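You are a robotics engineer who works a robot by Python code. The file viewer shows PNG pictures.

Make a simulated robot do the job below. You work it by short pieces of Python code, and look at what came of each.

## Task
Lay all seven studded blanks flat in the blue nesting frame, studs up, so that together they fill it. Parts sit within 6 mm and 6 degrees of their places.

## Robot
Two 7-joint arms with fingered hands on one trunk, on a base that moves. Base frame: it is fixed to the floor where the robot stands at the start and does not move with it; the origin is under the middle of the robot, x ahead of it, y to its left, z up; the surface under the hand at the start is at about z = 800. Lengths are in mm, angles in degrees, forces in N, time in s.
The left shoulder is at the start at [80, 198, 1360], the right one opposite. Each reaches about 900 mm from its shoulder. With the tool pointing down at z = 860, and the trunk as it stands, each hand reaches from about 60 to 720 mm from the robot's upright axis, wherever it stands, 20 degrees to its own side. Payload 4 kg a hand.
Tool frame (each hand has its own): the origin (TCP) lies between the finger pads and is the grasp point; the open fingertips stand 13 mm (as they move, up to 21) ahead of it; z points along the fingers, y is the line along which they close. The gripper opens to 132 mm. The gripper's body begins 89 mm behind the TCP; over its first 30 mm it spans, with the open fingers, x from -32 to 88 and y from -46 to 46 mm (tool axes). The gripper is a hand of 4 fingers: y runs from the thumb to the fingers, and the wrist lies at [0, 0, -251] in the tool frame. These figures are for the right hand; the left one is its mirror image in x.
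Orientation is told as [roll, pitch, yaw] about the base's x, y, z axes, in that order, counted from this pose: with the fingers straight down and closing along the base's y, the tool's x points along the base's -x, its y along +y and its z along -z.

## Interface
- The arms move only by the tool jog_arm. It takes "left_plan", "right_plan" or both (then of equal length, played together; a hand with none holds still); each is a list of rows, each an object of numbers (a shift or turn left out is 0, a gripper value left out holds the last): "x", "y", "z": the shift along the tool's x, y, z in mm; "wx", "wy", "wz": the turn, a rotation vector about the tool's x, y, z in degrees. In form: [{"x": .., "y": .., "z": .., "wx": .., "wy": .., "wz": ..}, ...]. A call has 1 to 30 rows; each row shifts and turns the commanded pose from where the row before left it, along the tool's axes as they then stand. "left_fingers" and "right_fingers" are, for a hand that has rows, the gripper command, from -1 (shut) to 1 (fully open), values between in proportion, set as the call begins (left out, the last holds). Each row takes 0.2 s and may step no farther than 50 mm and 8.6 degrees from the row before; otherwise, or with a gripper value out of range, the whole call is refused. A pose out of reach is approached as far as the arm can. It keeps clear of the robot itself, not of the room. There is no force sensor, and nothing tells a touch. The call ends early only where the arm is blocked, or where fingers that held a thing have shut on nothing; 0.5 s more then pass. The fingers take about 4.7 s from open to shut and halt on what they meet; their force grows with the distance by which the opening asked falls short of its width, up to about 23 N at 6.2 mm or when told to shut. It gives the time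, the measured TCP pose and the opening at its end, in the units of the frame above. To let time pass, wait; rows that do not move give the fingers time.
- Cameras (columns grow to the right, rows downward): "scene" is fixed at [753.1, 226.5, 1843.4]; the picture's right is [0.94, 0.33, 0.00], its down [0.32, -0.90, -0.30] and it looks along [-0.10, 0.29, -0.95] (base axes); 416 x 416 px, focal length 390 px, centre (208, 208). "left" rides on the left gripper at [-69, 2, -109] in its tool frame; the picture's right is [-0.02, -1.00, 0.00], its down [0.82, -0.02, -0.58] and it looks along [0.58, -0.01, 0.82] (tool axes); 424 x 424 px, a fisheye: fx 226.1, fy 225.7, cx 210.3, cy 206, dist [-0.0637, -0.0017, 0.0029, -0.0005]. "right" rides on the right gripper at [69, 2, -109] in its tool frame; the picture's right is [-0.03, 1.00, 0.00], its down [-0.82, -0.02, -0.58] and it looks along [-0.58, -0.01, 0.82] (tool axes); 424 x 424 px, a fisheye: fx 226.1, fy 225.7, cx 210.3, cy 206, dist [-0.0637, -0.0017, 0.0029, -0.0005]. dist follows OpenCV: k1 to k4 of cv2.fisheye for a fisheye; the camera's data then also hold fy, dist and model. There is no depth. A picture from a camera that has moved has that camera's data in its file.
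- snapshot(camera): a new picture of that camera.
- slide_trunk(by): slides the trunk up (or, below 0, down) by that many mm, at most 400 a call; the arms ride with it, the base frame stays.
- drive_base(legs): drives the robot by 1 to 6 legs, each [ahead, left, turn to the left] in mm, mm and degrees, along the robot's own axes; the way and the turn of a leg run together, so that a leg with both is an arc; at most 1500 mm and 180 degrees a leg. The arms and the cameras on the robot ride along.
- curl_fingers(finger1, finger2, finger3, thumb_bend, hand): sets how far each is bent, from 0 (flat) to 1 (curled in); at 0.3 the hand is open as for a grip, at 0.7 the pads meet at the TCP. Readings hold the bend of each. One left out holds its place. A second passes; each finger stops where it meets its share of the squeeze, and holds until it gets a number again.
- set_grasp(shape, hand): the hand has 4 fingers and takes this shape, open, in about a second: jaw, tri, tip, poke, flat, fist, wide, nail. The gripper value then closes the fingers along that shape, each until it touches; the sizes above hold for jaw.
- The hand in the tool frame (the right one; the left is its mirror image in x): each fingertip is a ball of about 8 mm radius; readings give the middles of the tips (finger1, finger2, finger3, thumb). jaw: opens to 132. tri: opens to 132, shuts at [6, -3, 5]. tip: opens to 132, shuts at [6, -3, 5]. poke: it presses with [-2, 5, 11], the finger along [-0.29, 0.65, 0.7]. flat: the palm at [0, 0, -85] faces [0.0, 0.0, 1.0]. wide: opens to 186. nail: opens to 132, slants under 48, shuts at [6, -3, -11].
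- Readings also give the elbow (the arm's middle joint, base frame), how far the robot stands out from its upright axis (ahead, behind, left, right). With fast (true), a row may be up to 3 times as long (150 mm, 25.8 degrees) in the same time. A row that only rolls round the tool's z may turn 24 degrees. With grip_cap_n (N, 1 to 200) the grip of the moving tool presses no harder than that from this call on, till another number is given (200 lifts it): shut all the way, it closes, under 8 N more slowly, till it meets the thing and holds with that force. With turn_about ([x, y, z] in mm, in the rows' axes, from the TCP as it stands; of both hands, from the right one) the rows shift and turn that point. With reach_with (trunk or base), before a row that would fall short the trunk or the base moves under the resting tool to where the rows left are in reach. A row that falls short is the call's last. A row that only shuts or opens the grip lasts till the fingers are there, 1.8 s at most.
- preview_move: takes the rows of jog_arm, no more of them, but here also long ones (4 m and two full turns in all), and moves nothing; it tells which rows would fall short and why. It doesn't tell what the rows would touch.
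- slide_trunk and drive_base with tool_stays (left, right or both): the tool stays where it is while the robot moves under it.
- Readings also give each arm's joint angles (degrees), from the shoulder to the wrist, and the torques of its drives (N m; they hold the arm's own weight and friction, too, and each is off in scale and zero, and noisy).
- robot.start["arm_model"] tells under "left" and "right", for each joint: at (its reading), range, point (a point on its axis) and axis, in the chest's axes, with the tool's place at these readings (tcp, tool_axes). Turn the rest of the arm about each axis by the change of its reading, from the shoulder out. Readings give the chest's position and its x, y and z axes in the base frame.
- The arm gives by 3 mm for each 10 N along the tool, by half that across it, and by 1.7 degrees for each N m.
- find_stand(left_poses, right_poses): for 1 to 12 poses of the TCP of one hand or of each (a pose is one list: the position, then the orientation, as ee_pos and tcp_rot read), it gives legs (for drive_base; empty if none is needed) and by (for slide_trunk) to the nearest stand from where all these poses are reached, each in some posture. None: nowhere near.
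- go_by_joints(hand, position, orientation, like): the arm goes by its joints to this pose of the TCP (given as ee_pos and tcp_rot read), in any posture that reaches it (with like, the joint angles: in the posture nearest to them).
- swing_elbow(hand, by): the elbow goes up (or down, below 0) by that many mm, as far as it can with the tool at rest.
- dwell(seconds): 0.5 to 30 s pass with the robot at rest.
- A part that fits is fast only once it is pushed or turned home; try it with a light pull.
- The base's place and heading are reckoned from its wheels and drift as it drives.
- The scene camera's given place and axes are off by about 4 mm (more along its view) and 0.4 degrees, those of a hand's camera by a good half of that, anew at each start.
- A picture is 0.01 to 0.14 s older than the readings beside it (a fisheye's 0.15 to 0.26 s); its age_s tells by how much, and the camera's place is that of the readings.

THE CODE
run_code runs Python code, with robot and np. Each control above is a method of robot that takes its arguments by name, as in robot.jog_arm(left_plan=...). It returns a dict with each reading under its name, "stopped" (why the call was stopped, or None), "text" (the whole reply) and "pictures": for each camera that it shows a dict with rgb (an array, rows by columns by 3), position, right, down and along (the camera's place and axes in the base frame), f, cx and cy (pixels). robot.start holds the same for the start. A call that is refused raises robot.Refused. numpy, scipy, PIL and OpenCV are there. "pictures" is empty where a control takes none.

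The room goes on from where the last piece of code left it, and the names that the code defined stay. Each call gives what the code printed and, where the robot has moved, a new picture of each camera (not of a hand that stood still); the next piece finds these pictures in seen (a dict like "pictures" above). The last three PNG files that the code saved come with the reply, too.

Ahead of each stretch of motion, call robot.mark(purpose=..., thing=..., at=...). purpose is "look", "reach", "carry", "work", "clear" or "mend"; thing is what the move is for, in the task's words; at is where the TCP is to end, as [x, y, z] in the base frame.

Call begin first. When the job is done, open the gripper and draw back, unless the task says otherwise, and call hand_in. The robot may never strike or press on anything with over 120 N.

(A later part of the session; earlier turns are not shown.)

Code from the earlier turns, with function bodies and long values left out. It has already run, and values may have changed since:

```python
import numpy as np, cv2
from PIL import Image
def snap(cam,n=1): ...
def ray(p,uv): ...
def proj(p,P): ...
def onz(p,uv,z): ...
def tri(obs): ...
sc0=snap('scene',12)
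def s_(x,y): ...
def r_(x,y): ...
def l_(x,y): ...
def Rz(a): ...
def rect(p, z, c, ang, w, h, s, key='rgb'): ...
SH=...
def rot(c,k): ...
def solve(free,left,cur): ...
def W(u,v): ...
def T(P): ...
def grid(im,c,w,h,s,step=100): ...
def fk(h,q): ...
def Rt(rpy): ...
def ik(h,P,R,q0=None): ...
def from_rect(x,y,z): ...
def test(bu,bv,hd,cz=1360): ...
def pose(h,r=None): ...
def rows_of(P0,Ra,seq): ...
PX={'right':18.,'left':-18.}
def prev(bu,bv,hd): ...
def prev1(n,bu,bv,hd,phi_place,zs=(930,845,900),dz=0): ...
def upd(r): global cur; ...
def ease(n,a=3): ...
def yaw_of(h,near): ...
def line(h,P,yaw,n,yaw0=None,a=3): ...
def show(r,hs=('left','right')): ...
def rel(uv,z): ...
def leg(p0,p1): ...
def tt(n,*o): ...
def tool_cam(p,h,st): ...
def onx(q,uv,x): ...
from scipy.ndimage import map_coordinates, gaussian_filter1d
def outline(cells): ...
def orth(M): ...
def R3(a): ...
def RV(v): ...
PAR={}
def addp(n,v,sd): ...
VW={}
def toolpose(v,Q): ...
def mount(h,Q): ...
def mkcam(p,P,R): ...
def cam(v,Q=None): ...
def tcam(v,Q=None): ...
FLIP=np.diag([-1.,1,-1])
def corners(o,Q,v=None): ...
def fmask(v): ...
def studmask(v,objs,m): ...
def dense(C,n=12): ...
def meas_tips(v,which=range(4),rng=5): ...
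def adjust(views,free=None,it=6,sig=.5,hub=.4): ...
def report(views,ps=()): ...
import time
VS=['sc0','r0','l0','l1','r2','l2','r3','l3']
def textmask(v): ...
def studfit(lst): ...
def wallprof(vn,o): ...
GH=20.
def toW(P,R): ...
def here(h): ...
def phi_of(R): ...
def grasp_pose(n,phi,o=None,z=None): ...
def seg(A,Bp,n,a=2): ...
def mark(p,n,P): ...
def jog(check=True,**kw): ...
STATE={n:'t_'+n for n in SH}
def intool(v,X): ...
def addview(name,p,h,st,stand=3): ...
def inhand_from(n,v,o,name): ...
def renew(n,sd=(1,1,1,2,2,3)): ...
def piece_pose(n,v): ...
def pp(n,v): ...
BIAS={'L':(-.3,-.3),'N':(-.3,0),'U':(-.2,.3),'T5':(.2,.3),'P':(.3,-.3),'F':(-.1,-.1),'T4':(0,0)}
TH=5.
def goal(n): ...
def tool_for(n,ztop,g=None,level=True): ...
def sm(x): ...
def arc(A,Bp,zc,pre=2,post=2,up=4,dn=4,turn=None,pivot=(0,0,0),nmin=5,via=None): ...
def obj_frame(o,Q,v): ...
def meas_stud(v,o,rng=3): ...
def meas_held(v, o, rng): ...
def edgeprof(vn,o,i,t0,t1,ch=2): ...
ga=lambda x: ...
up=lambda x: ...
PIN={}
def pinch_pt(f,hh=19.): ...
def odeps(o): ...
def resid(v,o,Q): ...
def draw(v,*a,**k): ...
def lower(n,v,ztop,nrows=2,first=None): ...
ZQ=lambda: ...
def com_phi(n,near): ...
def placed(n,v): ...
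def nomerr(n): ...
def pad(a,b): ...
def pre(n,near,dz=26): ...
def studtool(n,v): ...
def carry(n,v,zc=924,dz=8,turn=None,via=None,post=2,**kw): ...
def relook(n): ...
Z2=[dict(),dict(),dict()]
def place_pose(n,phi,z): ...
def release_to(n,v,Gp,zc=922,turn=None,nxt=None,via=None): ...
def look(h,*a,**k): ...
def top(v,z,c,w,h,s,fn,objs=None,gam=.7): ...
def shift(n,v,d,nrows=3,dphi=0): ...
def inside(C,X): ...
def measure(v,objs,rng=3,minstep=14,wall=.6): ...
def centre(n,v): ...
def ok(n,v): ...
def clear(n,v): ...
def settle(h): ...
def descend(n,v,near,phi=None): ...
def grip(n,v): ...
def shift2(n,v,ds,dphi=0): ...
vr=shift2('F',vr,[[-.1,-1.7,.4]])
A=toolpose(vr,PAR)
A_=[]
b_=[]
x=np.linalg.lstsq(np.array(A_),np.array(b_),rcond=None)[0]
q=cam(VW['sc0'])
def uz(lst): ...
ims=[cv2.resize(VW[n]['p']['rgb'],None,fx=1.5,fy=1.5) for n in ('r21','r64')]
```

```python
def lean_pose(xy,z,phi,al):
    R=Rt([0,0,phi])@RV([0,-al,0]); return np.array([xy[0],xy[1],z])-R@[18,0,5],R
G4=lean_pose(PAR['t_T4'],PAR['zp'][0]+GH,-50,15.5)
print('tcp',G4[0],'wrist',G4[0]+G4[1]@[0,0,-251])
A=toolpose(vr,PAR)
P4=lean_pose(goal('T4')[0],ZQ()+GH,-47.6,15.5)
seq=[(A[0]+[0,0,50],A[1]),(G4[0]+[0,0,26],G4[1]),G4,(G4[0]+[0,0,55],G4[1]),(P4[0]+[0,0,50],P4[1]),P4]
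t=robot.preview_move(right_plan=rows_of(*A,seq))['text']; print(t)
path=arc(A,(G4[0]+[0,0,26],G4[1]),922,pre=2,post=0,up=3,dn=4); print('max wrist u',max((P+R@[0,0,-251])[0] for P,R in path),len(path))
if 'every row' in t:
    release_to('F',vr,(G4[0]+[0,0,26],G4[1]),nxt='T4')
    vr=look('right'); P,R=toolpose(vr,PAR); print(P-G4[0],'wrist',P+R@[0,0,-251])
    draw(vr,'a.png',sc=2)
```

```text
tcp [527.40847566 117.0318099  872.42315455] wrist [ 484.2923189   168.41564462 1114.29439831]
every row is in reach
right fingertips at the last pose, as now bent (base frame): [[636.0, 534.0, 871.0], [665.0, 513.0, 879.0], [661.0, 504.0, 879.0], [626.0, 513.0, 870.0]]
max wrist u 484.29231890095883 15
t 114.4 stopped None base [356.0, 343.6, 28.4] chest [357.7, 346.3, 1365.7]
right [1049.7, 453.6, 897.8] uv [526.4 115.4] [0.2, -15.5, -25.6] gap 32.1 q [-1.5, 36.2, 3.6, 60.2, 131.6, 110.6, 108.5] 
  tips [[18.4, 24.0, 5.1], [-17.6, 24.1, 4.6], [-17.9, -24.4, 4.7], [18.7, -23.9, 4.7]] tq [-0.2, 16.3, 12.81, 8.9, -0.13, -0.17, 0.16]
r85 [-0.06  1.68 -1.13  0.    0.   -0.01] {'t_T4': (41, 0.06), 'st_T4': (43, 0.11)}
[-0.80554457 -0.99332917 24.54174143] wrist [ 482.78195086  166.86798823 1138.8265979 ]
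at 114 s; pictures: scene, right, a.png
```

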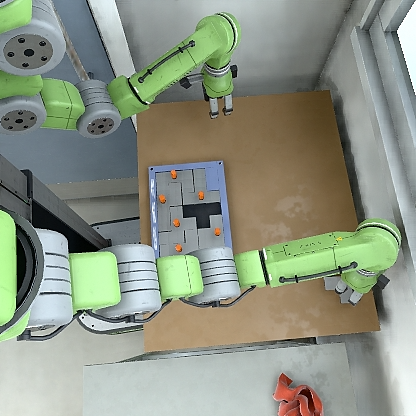

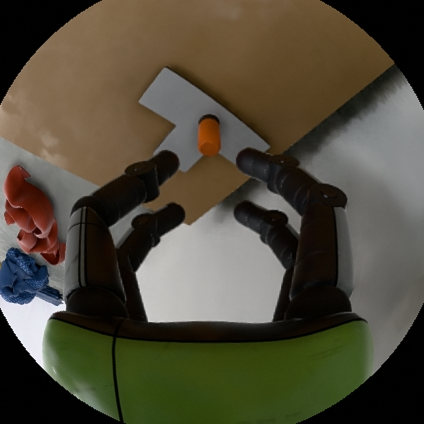

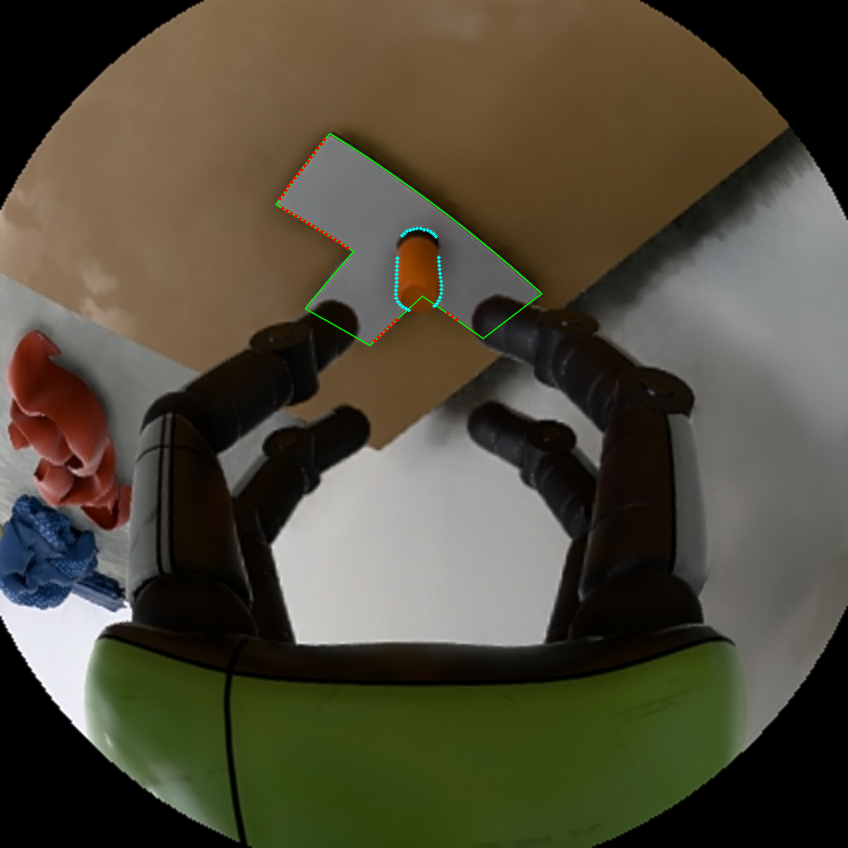

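```python
def studtool(n,v):
    a=intool(v,[*PAR[STATE[n]][:2],PAR['zp'][0]+GH]); b=intool(v,[*PAR[STATE[n]][:2],PAR['zp'][0]+GH+1])
    p=a+(b-a)*(5-a[2])/(b-a)[2]; return np.array([p[0],p[1],a[2]]).round(2)
def inhand_from(n,v,o,name):
    P,R=toolpose(v,PAR); f=PAR[o]; z=corners(o,PAR)[0,2]; Rh=R.T@R3(f[2]); ax=np.cross([0,0,-1],Rh[:,2]); s=np.linalg.norm(ax)
    w=np.degrees(ax/s*np.arcsin(s)); M=FLIP.T@RV(w).T@Rh
    addp(name,[*(R.T@(np.array([f[0],f[1],z])-P)),w[0],w[1],np.degrees(np.arctan2(M[1,0],M[0,0]))],[3,3,1,5,5,8]); STATE[n]=name
A=toolpose(vr,PAR); mark('reach','T4',G4[0])
jog(right_plan=rows_of(*A,seg(A,G4,3))+Z2)
vr=look('right'); print(studtool('T4',vr))
if not ok('T4',vr): vr=centre('T4',vr)
if ok('T4',vr): vr=grip('T4',vr)
draw(vr,'a.png',box=(75,25,335,255),sc=4,gam=.7)
```

```text
t 115.6 stopped None base [356.0, 343.6, 28.4] chest [357.4, 346.9, 1360.2]
right [1050.7, 457.0, 872.5] uv [528.7 118.1] [0.0, -15.3, -25.5] gap 32.1 q [-1.8, 37.9, 0.8, 57.4, 133.9, 105.7, 112.0] 
  tips [[18.4, 24.0, 5.1], [-17.6, 24.1, 4.6], [-17.9, -24.4, 4.7], [18.7, -23.9, 4.7]] tq [-0.16, 16.51, 12.09, 8.92, -0.02, -0.29, 0.08]
r86 [-0.62  1.37 -0.79  0.02 -0.05  0.05] {'t_T4': (54, 0.08), 'st_T4': (59, 0.06)}
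[16.75 -1.89  4.21]
t 116.9 stopped None base [356.0, 343.6, 28.4] chest [357.5, 346.9, 1360.2]
right [1050.1, 453.9, 871.9] uv [526.9 115.6] [0.0, -15.3, -25.5] gap 21.0 q [-1.5, 37.5, 1.0, 57.8, 133.8, 106.0, 111.6] 
  tips [[17.2, 18.5, 6.5], [-17.4, 17.7, 5.3], [-17.6, -17.6, 5.6], [19.1, -19.7, 5.3]] tq [-0.47, 16.92, 12.55, 8.86, 0.04, -0.23, 0.25]
r87 [ 0.17  2.02 -1.1  -0.   -0.11 -0.18] {'t_T4': (50, 0.1), 'st_T4': (34, 0.1)}
stud in tool [18.37 -0.02  4.15]
t 120.0 stopped None base [356.0, 343.6, 28.4] chest [357.9, 347.0, 1360.2]
right [1050.2, 454.0, 874.1] uv [527.  115.6] [0.0, -15.3, -25.5] gap 5.5 q [-1.6, 37.5, 1.2, 58.0, 133.7, 106.2, 111.5] 
  tips [[18.1, 12.2, 4.8], [-17.8, 5.3, 2.9], [-18.0, -4.8, 2.9], [18.9, -11.7, 4.5]] tq [0.03, 17.45, 13.21, 9.04, -0.12, -0.2, 0.13]
r88 [-0.  0. -0.  0.  0.  0.] {'h_T4': (53, 0.07), 'sh_T4': (14, 0.16)}
h_T4 [24.16  0.41 22.72  0.23 15.62 46.69] +- [0.14 0.19 0.49 0.41 0.45 0.27]
T4 at [516.11 128.82 845.6 ] rpy [ 0.05  0.34 -3.28] corner z 845.3 845.9
pinch [19.04  0.48  4.43]
at 120 s; pictures: scene, right, a.png
```

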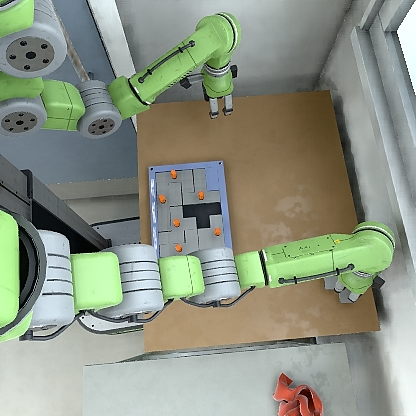

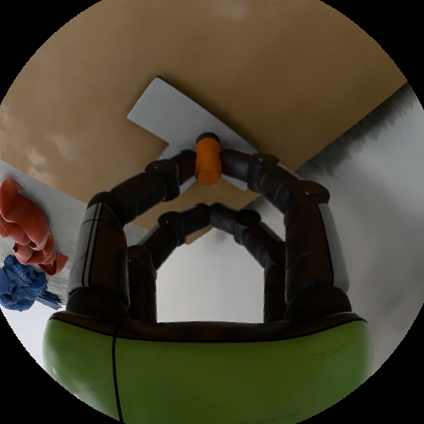

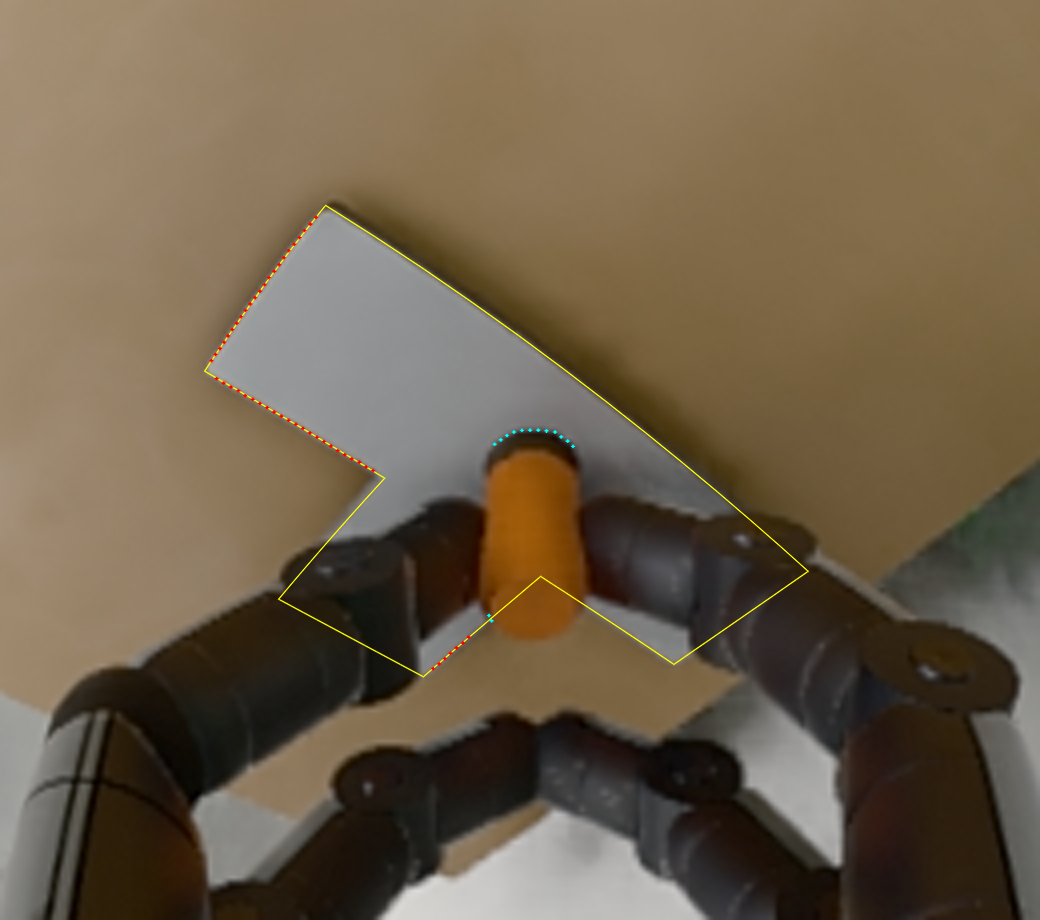

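```python
_meas_stud=meas_stud
def meas_stud(v,o,rng=3):
    if o.startswith('h_T4'): PX['right']=23.
    try: _meas_stud(v,o,rng)
    finally: PX['right']=18.
for k in range(2): measure(vr,vr['objs'],rng=2); adjust([vr['name']],free=lambda d:d=='h_T4')
report([vr['name']],['h_T4']); PIN['T4']=pinch_pt(PAR['h_T4']); print(PIN['T4'])
A=toolpose(VW['r87'],PAR); G=tool_for('T4',PAR['zf'][0]+TH+13)
seq=arc(A,G,925,pre=2,post=2,pivot=(18,0,0)); print(len(seq),'max wrist u',max((P+R@[0,0,-251])[0] for P,R in seq))
mark('carry','T4',tool_for('T4',ZQ())[0])
jog(right_plan=rows_of(*A,seq)+Z2)
o=renew('T4',(3,3,2,8,8,5)); vr=look('right',free=[o],rngs=(6,3,2)); pp('T4',vr); print('goal',goal('T4'),'pinch',pinch_pt(PAR[o]).round(2))
draw(vr,'a.png',gam=.7)
```

```text
r88 [-0.  0. -0.  0.  0.  0.] {'h_T4': (53, 0.06), 'sh_T4': (18, 0.25), 'ph_T4': (3, 0.07)}
h_T4 [24.11  0.31 22.94  0.11 15.46 46.77] +- [0.12 0.13 0.33 0.36 0.41 0.24]
[19.04686621  0.35004789  4.62473298]
16 max wrist u 484.507273739133
t 124.5 stopped None base [356.0, 343.6, 28.4] chest [354.2, 347.0, 1360.2]
right [646.8, 514.5, 899.5] uv [184.7 337.3] [-0.1, -15.5, -22.2] gap 5.5 q [-50.3, -14.1, 31.1, 97.6, 93.6, 158.7, 114.1] 
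  tips [[18.1, 12.2, 4.8], [-17.8, 5.3, 2.9], [-18.0, -4.8, 2.9], [18.9, -11.7, 4.5]] tq [-0.72, 8.13, 10.76, 9.49, -0.14, -0.38, 0.21]
r90 [-0.22  1.06  0.29  0.08  0.09 -0.08] {'out': (81, 0.19), 'q_T5': (28, 0.2), 'q_F': (6, 0.47), 'h_T4#89': (34, 0.13), 'sq_T5': (50, 0.1), 'sq_N': (27, 0.28), 'sq_P': (11, 0.11), 'sq_F': (52, 0.27), 'sh_T4#89': (34, 0.07), 'sq_L': (46, 0.08), 'ph_T4#89': (3, 0.1)}
h_T4#89 [24.35  0.44 22.81  0.31 16.85 46.81] +- [0.12 0.12 0.26 0.34 0.48 0.39]
T4 at [172.58 351.61 871.12] rpy [0.82 1.31 0.11] corner z 869.7 872.5
goal (array([173.12006955, 351.77761129]), np.float64(0.07087201751355376)) pinch [18.85  0.54  4.63]
at 125 s; pictures: scene, right, a.png
```

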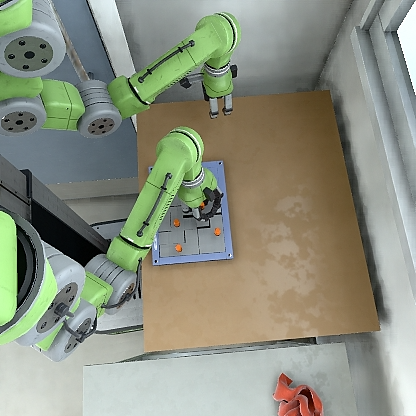

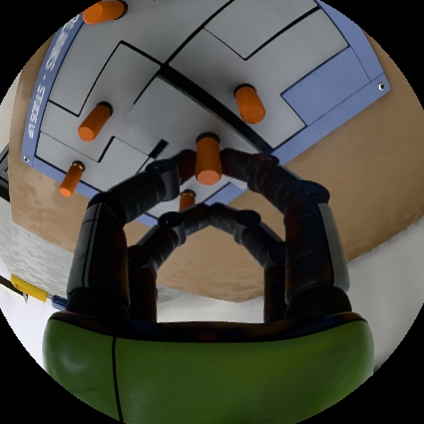

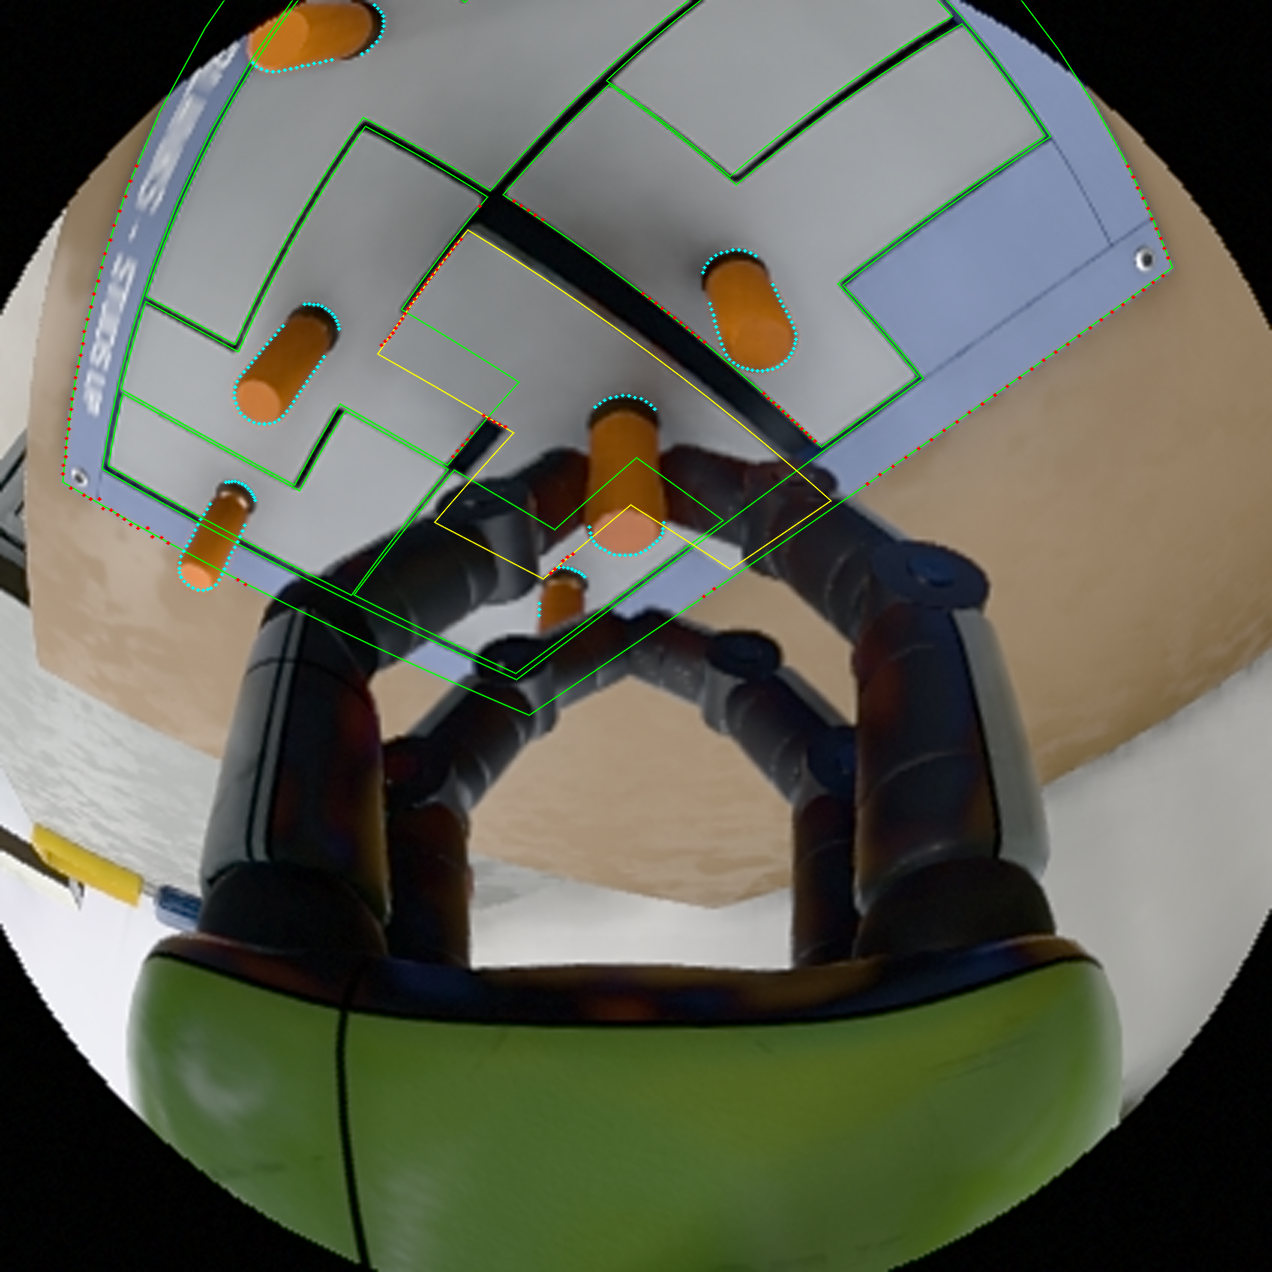

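```python
addp('th',5,.4)
_resid3=resid;_odeps3=odeps;_measure5=measure
def odeps(o): return _odeps3(o[1:])+['th'] if o[0]=='b' else _odeps3(o)
def resid(v,o,Q):
    if o[0]!='b': return _resid3(v,o,Q)
    I,Tt,M,nn=v['obs'][o]; C=corners(o[1:],Q,v)-obj_frame(o[1:],Q,v)[1][:,2]*Q['th'][0]; X=C[I]+(C[(I+1)%len(C)]-C[I])*Tt[:,None]
    return ((M-proj(cam(v,Q),X))*nn).sum(1)
def meas_bottom(v,o,rng):
    q=cam(v); img=v['p']['fl'][...,1]; m=studmask(v,v['objs'],fmask(v)); C0=corners(o,PAR,v); C=C0-obj_frame(o,PAR,v)[1][:,2]*PAR['th'][0]; out=[]
    i=int(np.argmax(np.linalg.norm(np.roll(C,-1,0)-C,axis=1))); D=C[(i+1)%len(C)]-C[i]; s=np.arange(-rng-2.5,rng+2.51,.25)
    for t in np.linspace(.04,.96,70):
        X=C[i]+D*t; uv=proj(q,X)[0]; tt_=proj(q,X+D*.001)[0]-uv; tt_/=np.linalg.norm(tt_); nn=np.array([tt_[1],-tt_[0]])
        nn*=np.sign((proj(q,X+np.array([D[1],-D[0],0])*.001)[0]-uv)@nn); G=uv+nn*s[:,None]
        pr=map_coordinates(img,[G[:,1],G[:,0]],order=1); g=-gaussian_filter1d(pr,2,order=1); k=10+np.argmax(g[10:-10])
        if k<=10 or k>=len(s)-11 or pr[k-6]-pr[k+6]<25 or pr[k+6]>40 or map_coordinates(m,[G[k-4:k+5,1],G[k-4:k+5,0]],order=0).any(): continue
        out.append((t,uv+nn*(s[k]+.125*(g[k-1]-g[k+1])/(g[k-1]-2*g[k]+g[k+1]-1e-9)),nn))
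    if len(out)>5: v['obs']['b'+o]=(np.full(len(out),i),np.array([a[0] for a in out]),np.array([a[1] for a in out]),np.array([a[2] for a in out]))
def measure(v,objs,rng=3,minstep=14,wall=.6):
    _measure5(v,objs,rng,minstep,wall)
    for o in objs:
        if o.startswith('h_T4#'): meas_bottom(v,o,rng)
for k in range(2): measure(vr,vr['objs'],rng=2); adjust(VS,it=4)
report([vr['name']],[STATE['T4'],'th','c','g','m','zf','zp','dq']); pp('T4',vr); print(goal('T4'),{n:nomerr(n) for n in ('L','N','T5','U','P','F')})
def minclear(x):
    Q=dict(PAR); Q['q_T4']=x; C=corners('q_T4',Q); X=dense(C,10)
    sd=lambda Cc,X:np.array([cv2.pointPolygonTest(Cc[:,:2].astype(np.float32),(float(x[0]),float(x[1])),True) for x in X])
    return min([sd(corners('in',PAR),X).min()]+[min((-sd(corners(o,PAR),X)).min(),(-sd(C,corners(o,PAR))).min()) for o in STATE.values() if o[0]=='q'])
g=goal('T4')
print(np.array([[minclear(np.r_[g[0]+[du,dv],g[1]]) for du in np.arange(-1,1.1,.5)] for dv in np.arange(1.5,-1.1,-.5)]).round(2))
draw(vr,'a.png',box=(105,45,305,215),sc=5,gam=.7)
```

```text
r90 [-0.34  1.    0.58  0.04  0.02 -0.03] {'out': (81, 0.13), 'q_T5': (28, 0.07), 'q_F': (7, 0.07), 'h_T4#89': (31, 0.09), 'sq_T5': (51, 0.07), 'sq_N': (27, 0.16), 'sq_P': (12, 0.11), 'sq_F': (52, 0.06), 'sh_T4#89': (34, 0.09), 'sq_L': (46, 0.09), 'ph_T4#89': (3, 0.07), 'bh_T4#89': (38, 0.08)}
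h_T4#89 [24.35  0.39 22.76  0.42 16.53 46.39] +- [0.12 0.13 0.24 0.33 0.33 0.17]
th [4.81] +- [0.27]
c [34.05] +- [0.03]
g [-0.65] +- [0.02]
m [0.44] +- [0.06]
zf [850.94] +- [0.19]
zp [842.98] +- [0.19]
dq [6.19] +- [0.08]
T4 at [172.43 351.48 871.44] rpy [ 0.49  1.11 -0.28] corner z 870.3 872.6
(array([173.20280603, 351.61737511]), np.float64(0.0519406471313176)) {'L': array([ 0.57, -0.12, -0.06]), 'N': array([-0.45,  0.09, -0.24]), 'T5': array([ 0.82,  0.68, -0.26]), 'U': array([-0.12, -0.26,  0.08]), 'P': array([ 0.57, -0.06, -0.32]), 'F': array([-0.69, -1.01, -0.3 ])}
[[0.25 0.25 0.25 0.25 0.08]
 [0.73 0.75 0.75 0.59 0.09]
 [0.73 1.23 1.09 0.59 0.09]
 [0.73 1.08 1.08 0.59 0.09]
 [0.58 0.58 0.58 0.58 0.09]
 [0.08 0.08 0.08 0.08 0.08]]
at 125 s; pictures: a.png
```

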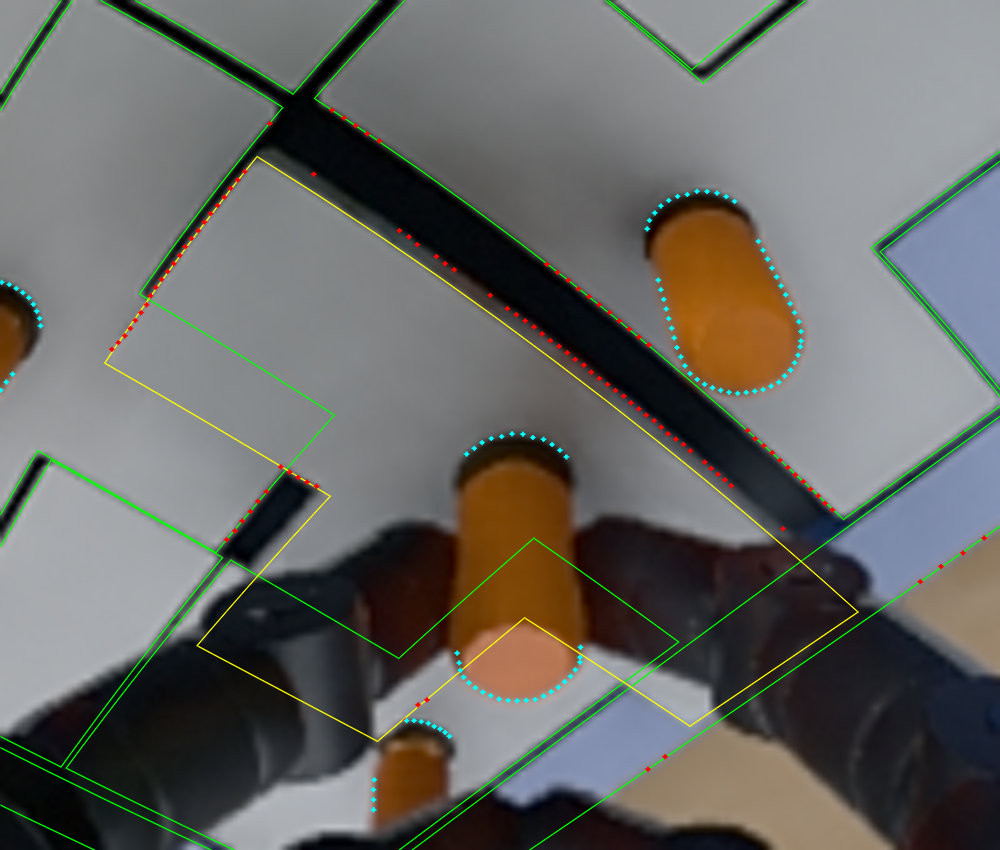

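```python
BIAS['T4']=(-.35,.3)
vr=lower('T4',vr,PAR['zf'][0]+TH+1.2,nrows=3); clear('T4',vr)
draw(vr,'a.png',box=(105,45,305,215),sc=5,gam=.7)
```

```text
t 125.8 stopped None base [356.0, 343.6, 28.4] chest [354.2, 347.0, 1360.2]
right [645.6, 514.7, 886.7] uv [183.6 338. ] [0.5, -16.3, -21.8] gap 5.5 q [-51.0, -12.0, 25.5, 99.8, 97.4, 153.5, 119.2] 
  tips [[18.1, 12.2, 4.8], [-17.8, 5.3, 2.9], [-18.0, -4.8, 2.9], [18.9, -11.7, 4.5]] tq [0.25, 6.51, 10.11, 8.16, -0.14, -0.31, 0.21]
r92 [-0.65  0.89 -0.18  0.01  0.03 -0.04] {'out': (73, 0.13), 'q_T5': (15, 0.17), 'sq_T5': (57, 0.06), 'sq_N': (25, 0.13), 'sq_P': (9, 0.12), 'sq_F': (56, 0.05), 'sh_T4#91': (34, 0.15), 'sq_L': (46, 0.06), 'ph_T4#91': (3, 0.12), 'bh_T4#91': (44, 0.09)}
h_T4#91 [23.13 -1.01 23.06  3.39 13.96 46.7 ] +- [0.22 0.22 0.4  0.56 0.66 0.25]
T4 at [172.53 349.48 857.42] rpy [-3.66  0.48  0.09] corner z 856.0 860.8
goal (array([172.85253422, 351.9170577 ]), np.float64(0.0519406471313176)) tool err [-0.07 -0.64  0.16] [0.06 0.25 0.15]
clearance {'rim': 1.78, 'T5': 4.21, 'N': 3.86, 'P': -1.29, 'F': -0.05, 'L': 0.02}
at 126 s; pictures: scene, right, a.png
```

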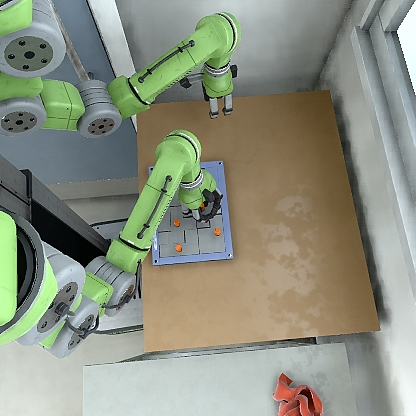

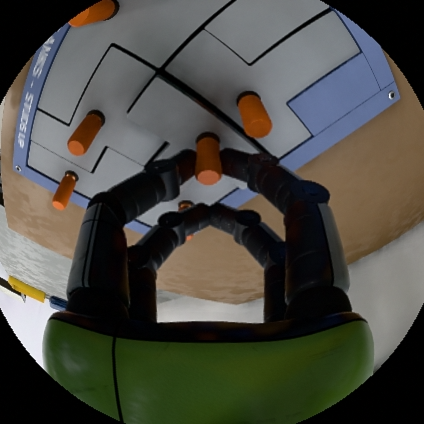

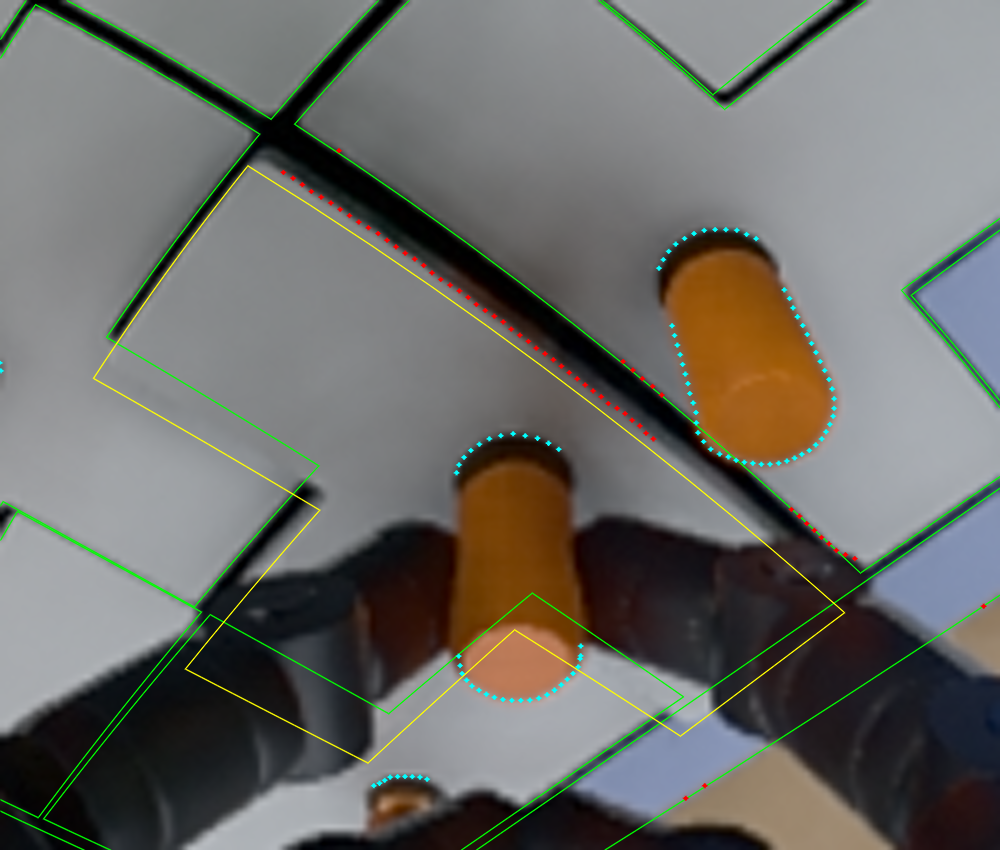

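```python
measure=_measure5
def fixed_fit(v):
    o=STATE['T4']; addp(o,PAR['h_T4#89'],[.15,.15,.15,.3,.3,.1])
    for k in range(2): measure(v,v['objs'],rng=1.5); adjust([v['name']],free=lambda d:d in(o,'v_'+v['name']))
    report([v['name']],[o]); pp('T4',v); print(goal('T4')); clear('T4',v)
fixed_fit(vr)
draw(vr,'a.png',box=(105,45,305,215),sc=5,gam=.7)
```

```text
r92 [-0.64  0.93 -0.18  0.01  0.03 -0.03] {'out': (73, 0.14), 'sq_T5': (57, 0.08), 'sq_N': (25, 0.11), 'sq_P': (9, 0.13), 'sq_F': (56, 0.05), 'sh_T4#91': (34, 0.05), 'sq_L': (46, 0.07), 'ph_T4#91': (3, 0.06)}
h_T4#91 [24.37  0.42 22.77  0.43 16.55 46.39] +- [0.1  0.11 0.13 0.24 0.26 0.1 ]
T4 at [172.68 351.42 857.37] rpy [0.23 0.15 0.23] corner z 857.1 857.6
(array([172.85253422, 351.9170577 ]), np.float64(0.0519406471313176))
clearance {'rim': 1.57, 'T5': 1.77, 'N': 1.95, 'P': 0.85, 'F': 1.14, 'L': 1.28}
at 126 s; pictures: a.png
```

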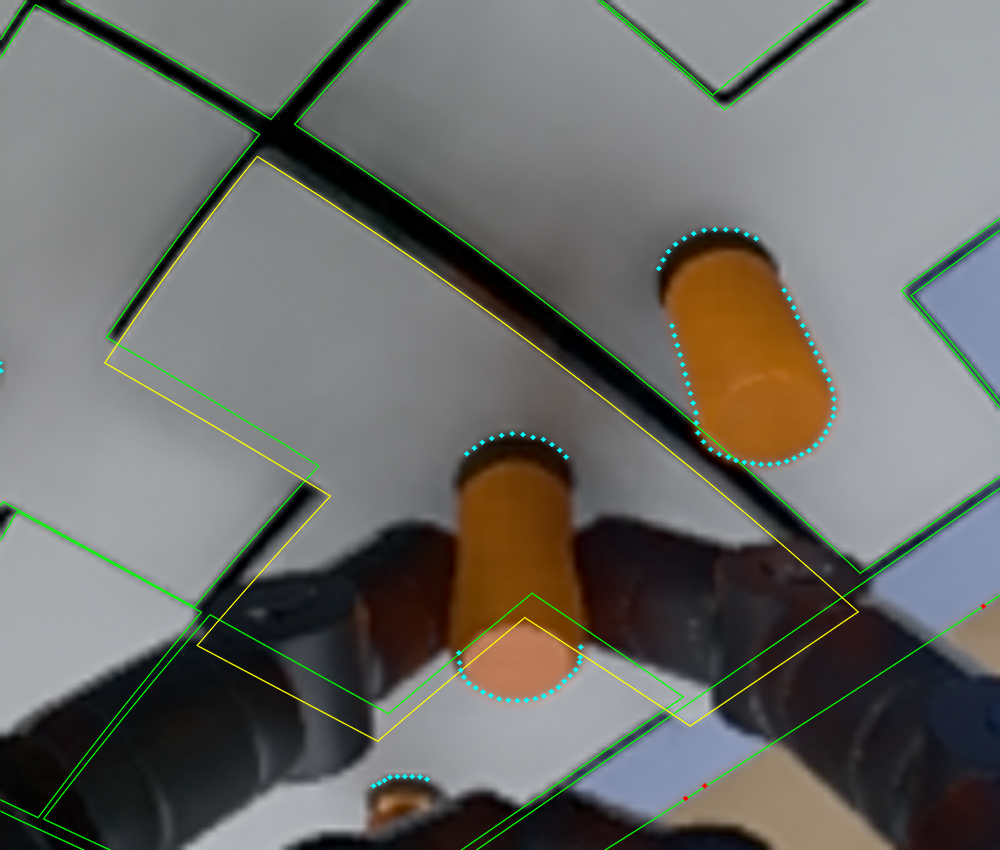

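```python
A=toolpose(vr,PAR); dz=ZQ()-piece_pose('T4',vr)[0][2]
jog(right_plan=rows_of(*A,[(A[0]+[.05,.25,dz*t],A[1]) for t in (.2,.6,1)])+Z2)
o=renew('T4',(.5,.5,.4,2,2,.3)); vr=look('right',free=[o],rngs=(3,2,1.5)); pp('T4',vr); clear('T4',vr)
draw(vr,'a.png',box=(105,45,305,215),sc=5,gam=.7); draw(vr,'b.png',objs=[],box=(0,0,424,260),sc=3,gam=.7,dots=False)
```

```text
t 127.1 stopped None base [356.0, 343.6, 28.4] chest [354.2, 347.0, 1360.2]
right [646.5, 513.7, 877.9] uv [184.  336.7] [0.5, -16.3, -21.8] gap 5.5 q [-51.1, -11.1, 22.9, 100.3, 99.9, 150.8, 122.0] 
  tips [[18.1, 12.2, 4.8], [-17.8, 5.3, 2.9], [-18.0, -4.8, 2.9], [18.9, -11.7, 4.5]] tq [-0.31, 6.3, 9.81, 9.27, -0.19, -0.33, 0.18]
r94 [-0.78  2.16 -0.1   0.08  0.08  0.01] {'out': (63, 0.14), 'h_T4#93': (29, 0.07), 'sq_T5': (63, 0.1), 'sq_N': (21, 0.08), 'sq_F': (59, 0.04), 'sh_T4#93': (34, 0.06), 'sq_L': (44, 0.07), 'ph_T4#93': (3, 0.08)}
h_T4#93 [24.39  0.45 22.77  0.39 16.68 46.44] +- [0.15 0.1  0.27 0.28 0.33 0.21]
T4 at [172.61 351.96 849.07] rpy [0.41 0.28 0.33] corner z 848.6 849.4
clearance {'rim': 1.63, 'T5': 1.13, 'N': 1.53, 'P': 1.39, 'F': 1.04, 'L': 1.8}
at 127 s; pictures: scene, right, a.png, b.png
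```

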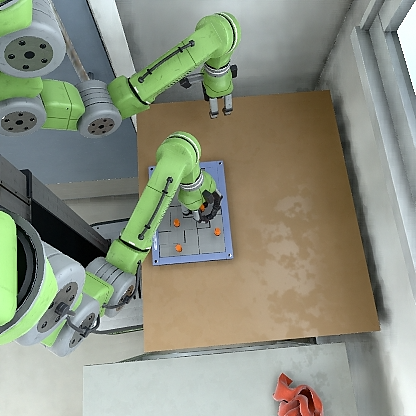

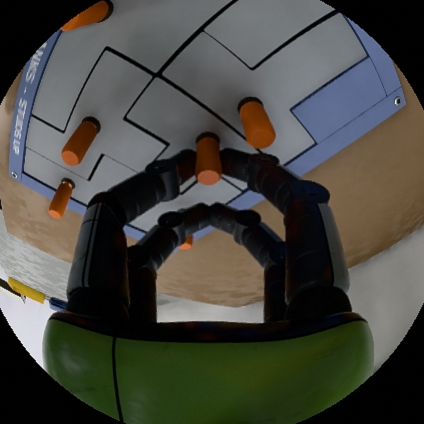

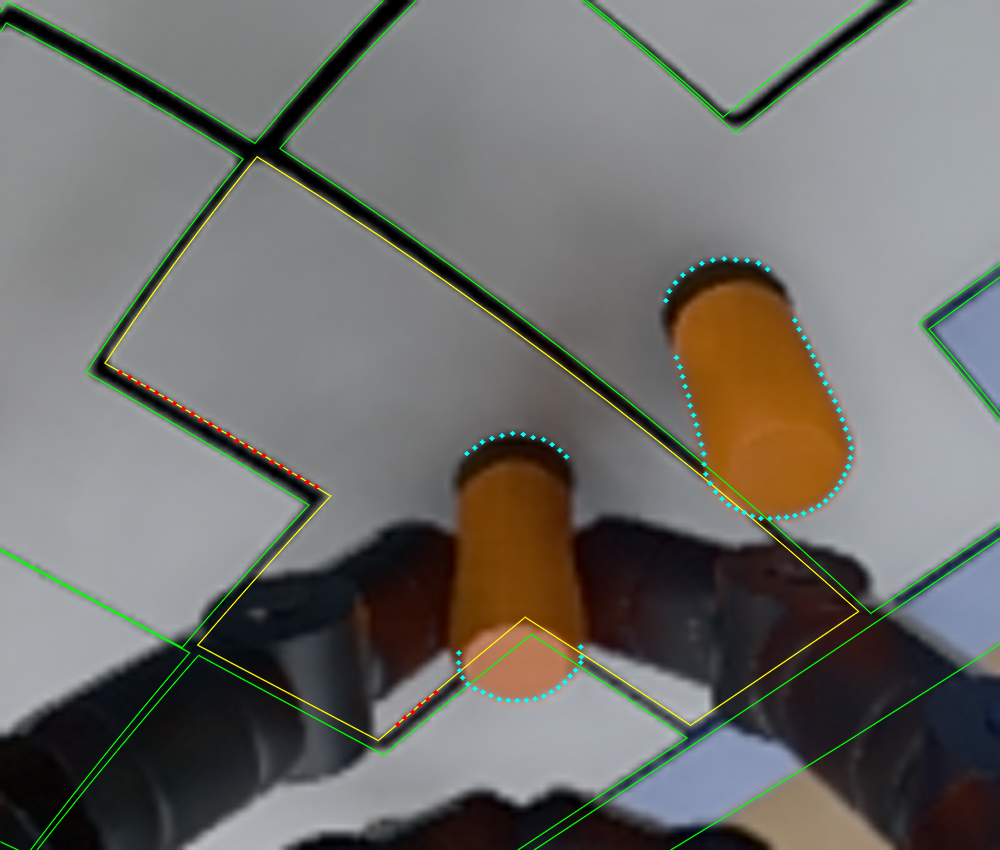

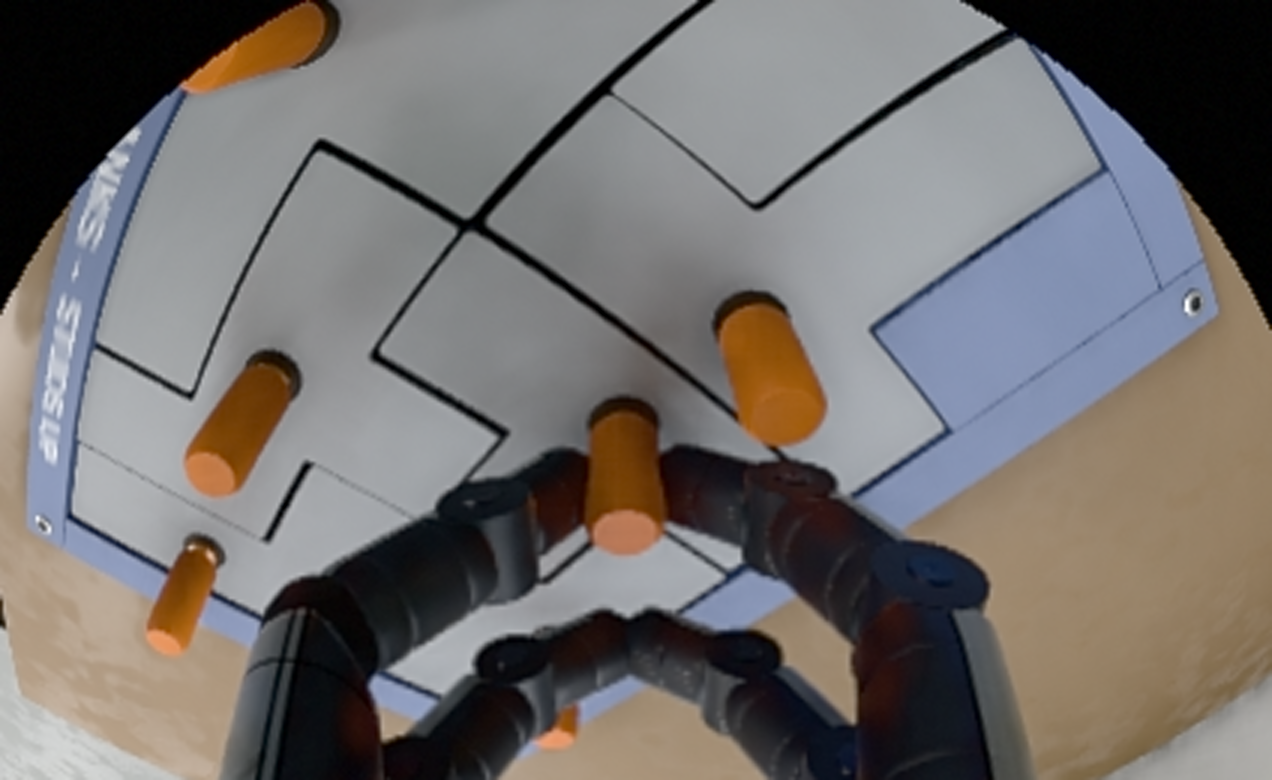

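```python
A=toolpose(vr,PAR); Up=(np.array([190,325,955.]),Rt([0,0,-47]))
seq=[(A[0]+[0,0,12],A[1]),(A[0]+[0,0,32],A[1])]; seq+=seg(seq[-1],Up,4)
mark('clear','T4',Up[0])
jog(right_plan=[dict() for _ in range(4)]+rows_of(*A,seq)+Z2[:2],right_fingers=-.56); placed('T4',vr)
vr=look('right',free=['q_T4']); adjust(VS,it=4); report([vr['name']])
print({n:nomerr(n) for n in SH})
draw(vr,'a.png',gam=.7)
```

```text
t 130.7 stopped None base [356.0, 343.6, 28.4] chest [354.2, 346.9, 1360.2]
right [656.7, 505.0, 955.2] uv [189.7 324.6] [-0.1, -0.6, -22.7] gap 31.2 q [-36.8, -29.8, 63.4, 84.8, 104.0, 165.0, 102.4] 
  tips [[18.7, 22.1, 4.6], [-17.6, 22.5, 5.3], [-18.1, -22.2, 4.5], [19.2, -23.4, 4.6]] tq [-0.5, 4.94, 11.24, 8.53, 0.17, 0.03, 0.24]
r95 [-0.08  0.57  1.04  0.02 -0.07  0.04] {'out': (137, 0.09), 'sq_T5': (19, 0.04), 'sq_N': (32, 0.08), 'sq_P': (35, 0.05), 'sq_F': (34, 0.07), 'sq_U': (8, 0.14), 'sq_T4': (20, 0.04), 'sq_L': (36, 0.09)}
q_T4 [172.53 352.31   0.33] +- [0.25 0.25 1.5 ]
r95 [-0.03  0.51  1.    0.   -0.07  0.04] {'out': (137, 0.09), 'sq_T5': (19, 0.07), 'sq_N': (32, 0.07), 'sq_P': (35, 0.04), 'sq_F': (34, 0.07), 'sq_U': (8, 0.13), 'sq_T4': (20, 0.04), 'sq_L': (36, 0.1)}
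{'T5': array([ 0.74,  0.71, -0.26]), 'N': array([-0.42,  0.07, -0.23]), 'P': array([ 0.59, -0.05, -0.28]), 'F': array([-0.67, -0.96, -0.29]), 'U': array([-0.1 , -0.27,  0.08]), 'T4': array([-0.69,  0.71,  0.27]), 'L': array([ 0.57, -0.11, -0.07])}
at 131 s; pictures: scene, right, a.png
```

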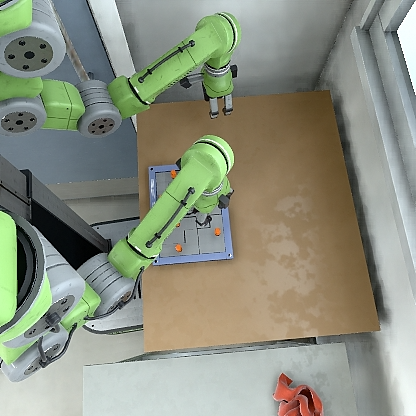

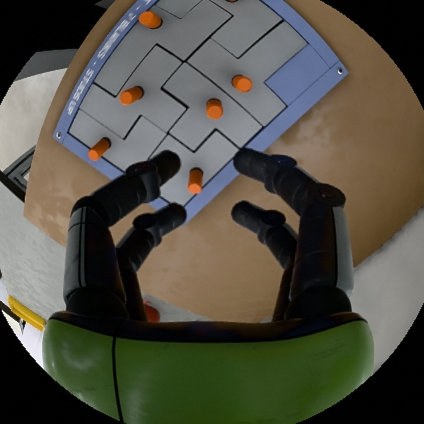

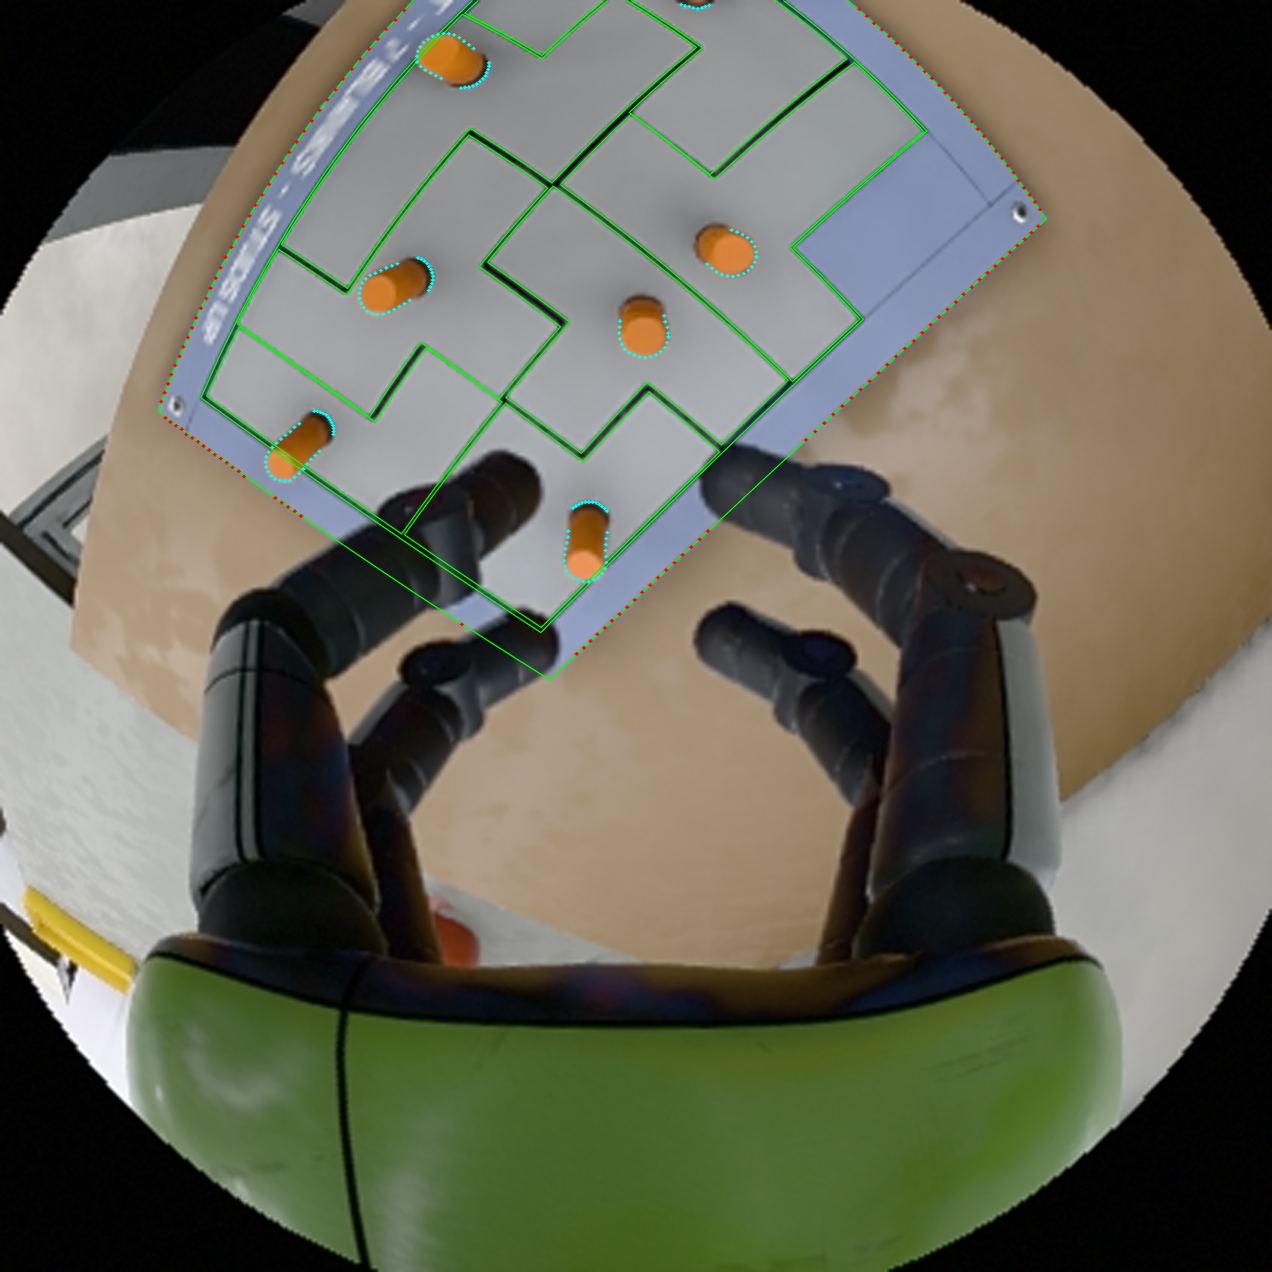

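```python
A=toolpose(vr,PAR); E=(np.array([300,135,965.]),A[1])
mark('clear','T4',E[0])
jog(right_plan=rows_of(*A,seg(A,E,9,a=3)),right_fingers=0.3)
time.sleep(1)
s9=snap('scene',8); v9=dict(VW['sc0']); v9['p']=s9; v9['obs']={}
draw(v9,'a.png',objs=[],box=(135,150,250,280),sc=8,dots=False)
draw(v9,'b.png',objs=['out']+list(STATE.values()),box=(135,150,250,280),sc=8,dots=False)
```

```text
t 133.5 stopped None base [356.0, 343.6, 28.4] chest [354.8, 346.3, 1363.1]
right [832.4, 377.1, 962.1] uv [296.9 135.5] [-0.1, -0.5, -22.7] gap 82.6 q [0.1, -27.2, 69.8, 73.0, 114.0, 154.3, 75.4] 
  tips [[18.1, 50.3, 4.7], [-18.0, 49.5, 4.7], [-18.7, -51.2, 5.3], [18.6, -50.1, 4.7]] tq [-0.73, 7.63, 12.49, 8.65, 0.22, -0.03, 0.11]
at 134 s; pictures: scene, right, a.png, b.png
```

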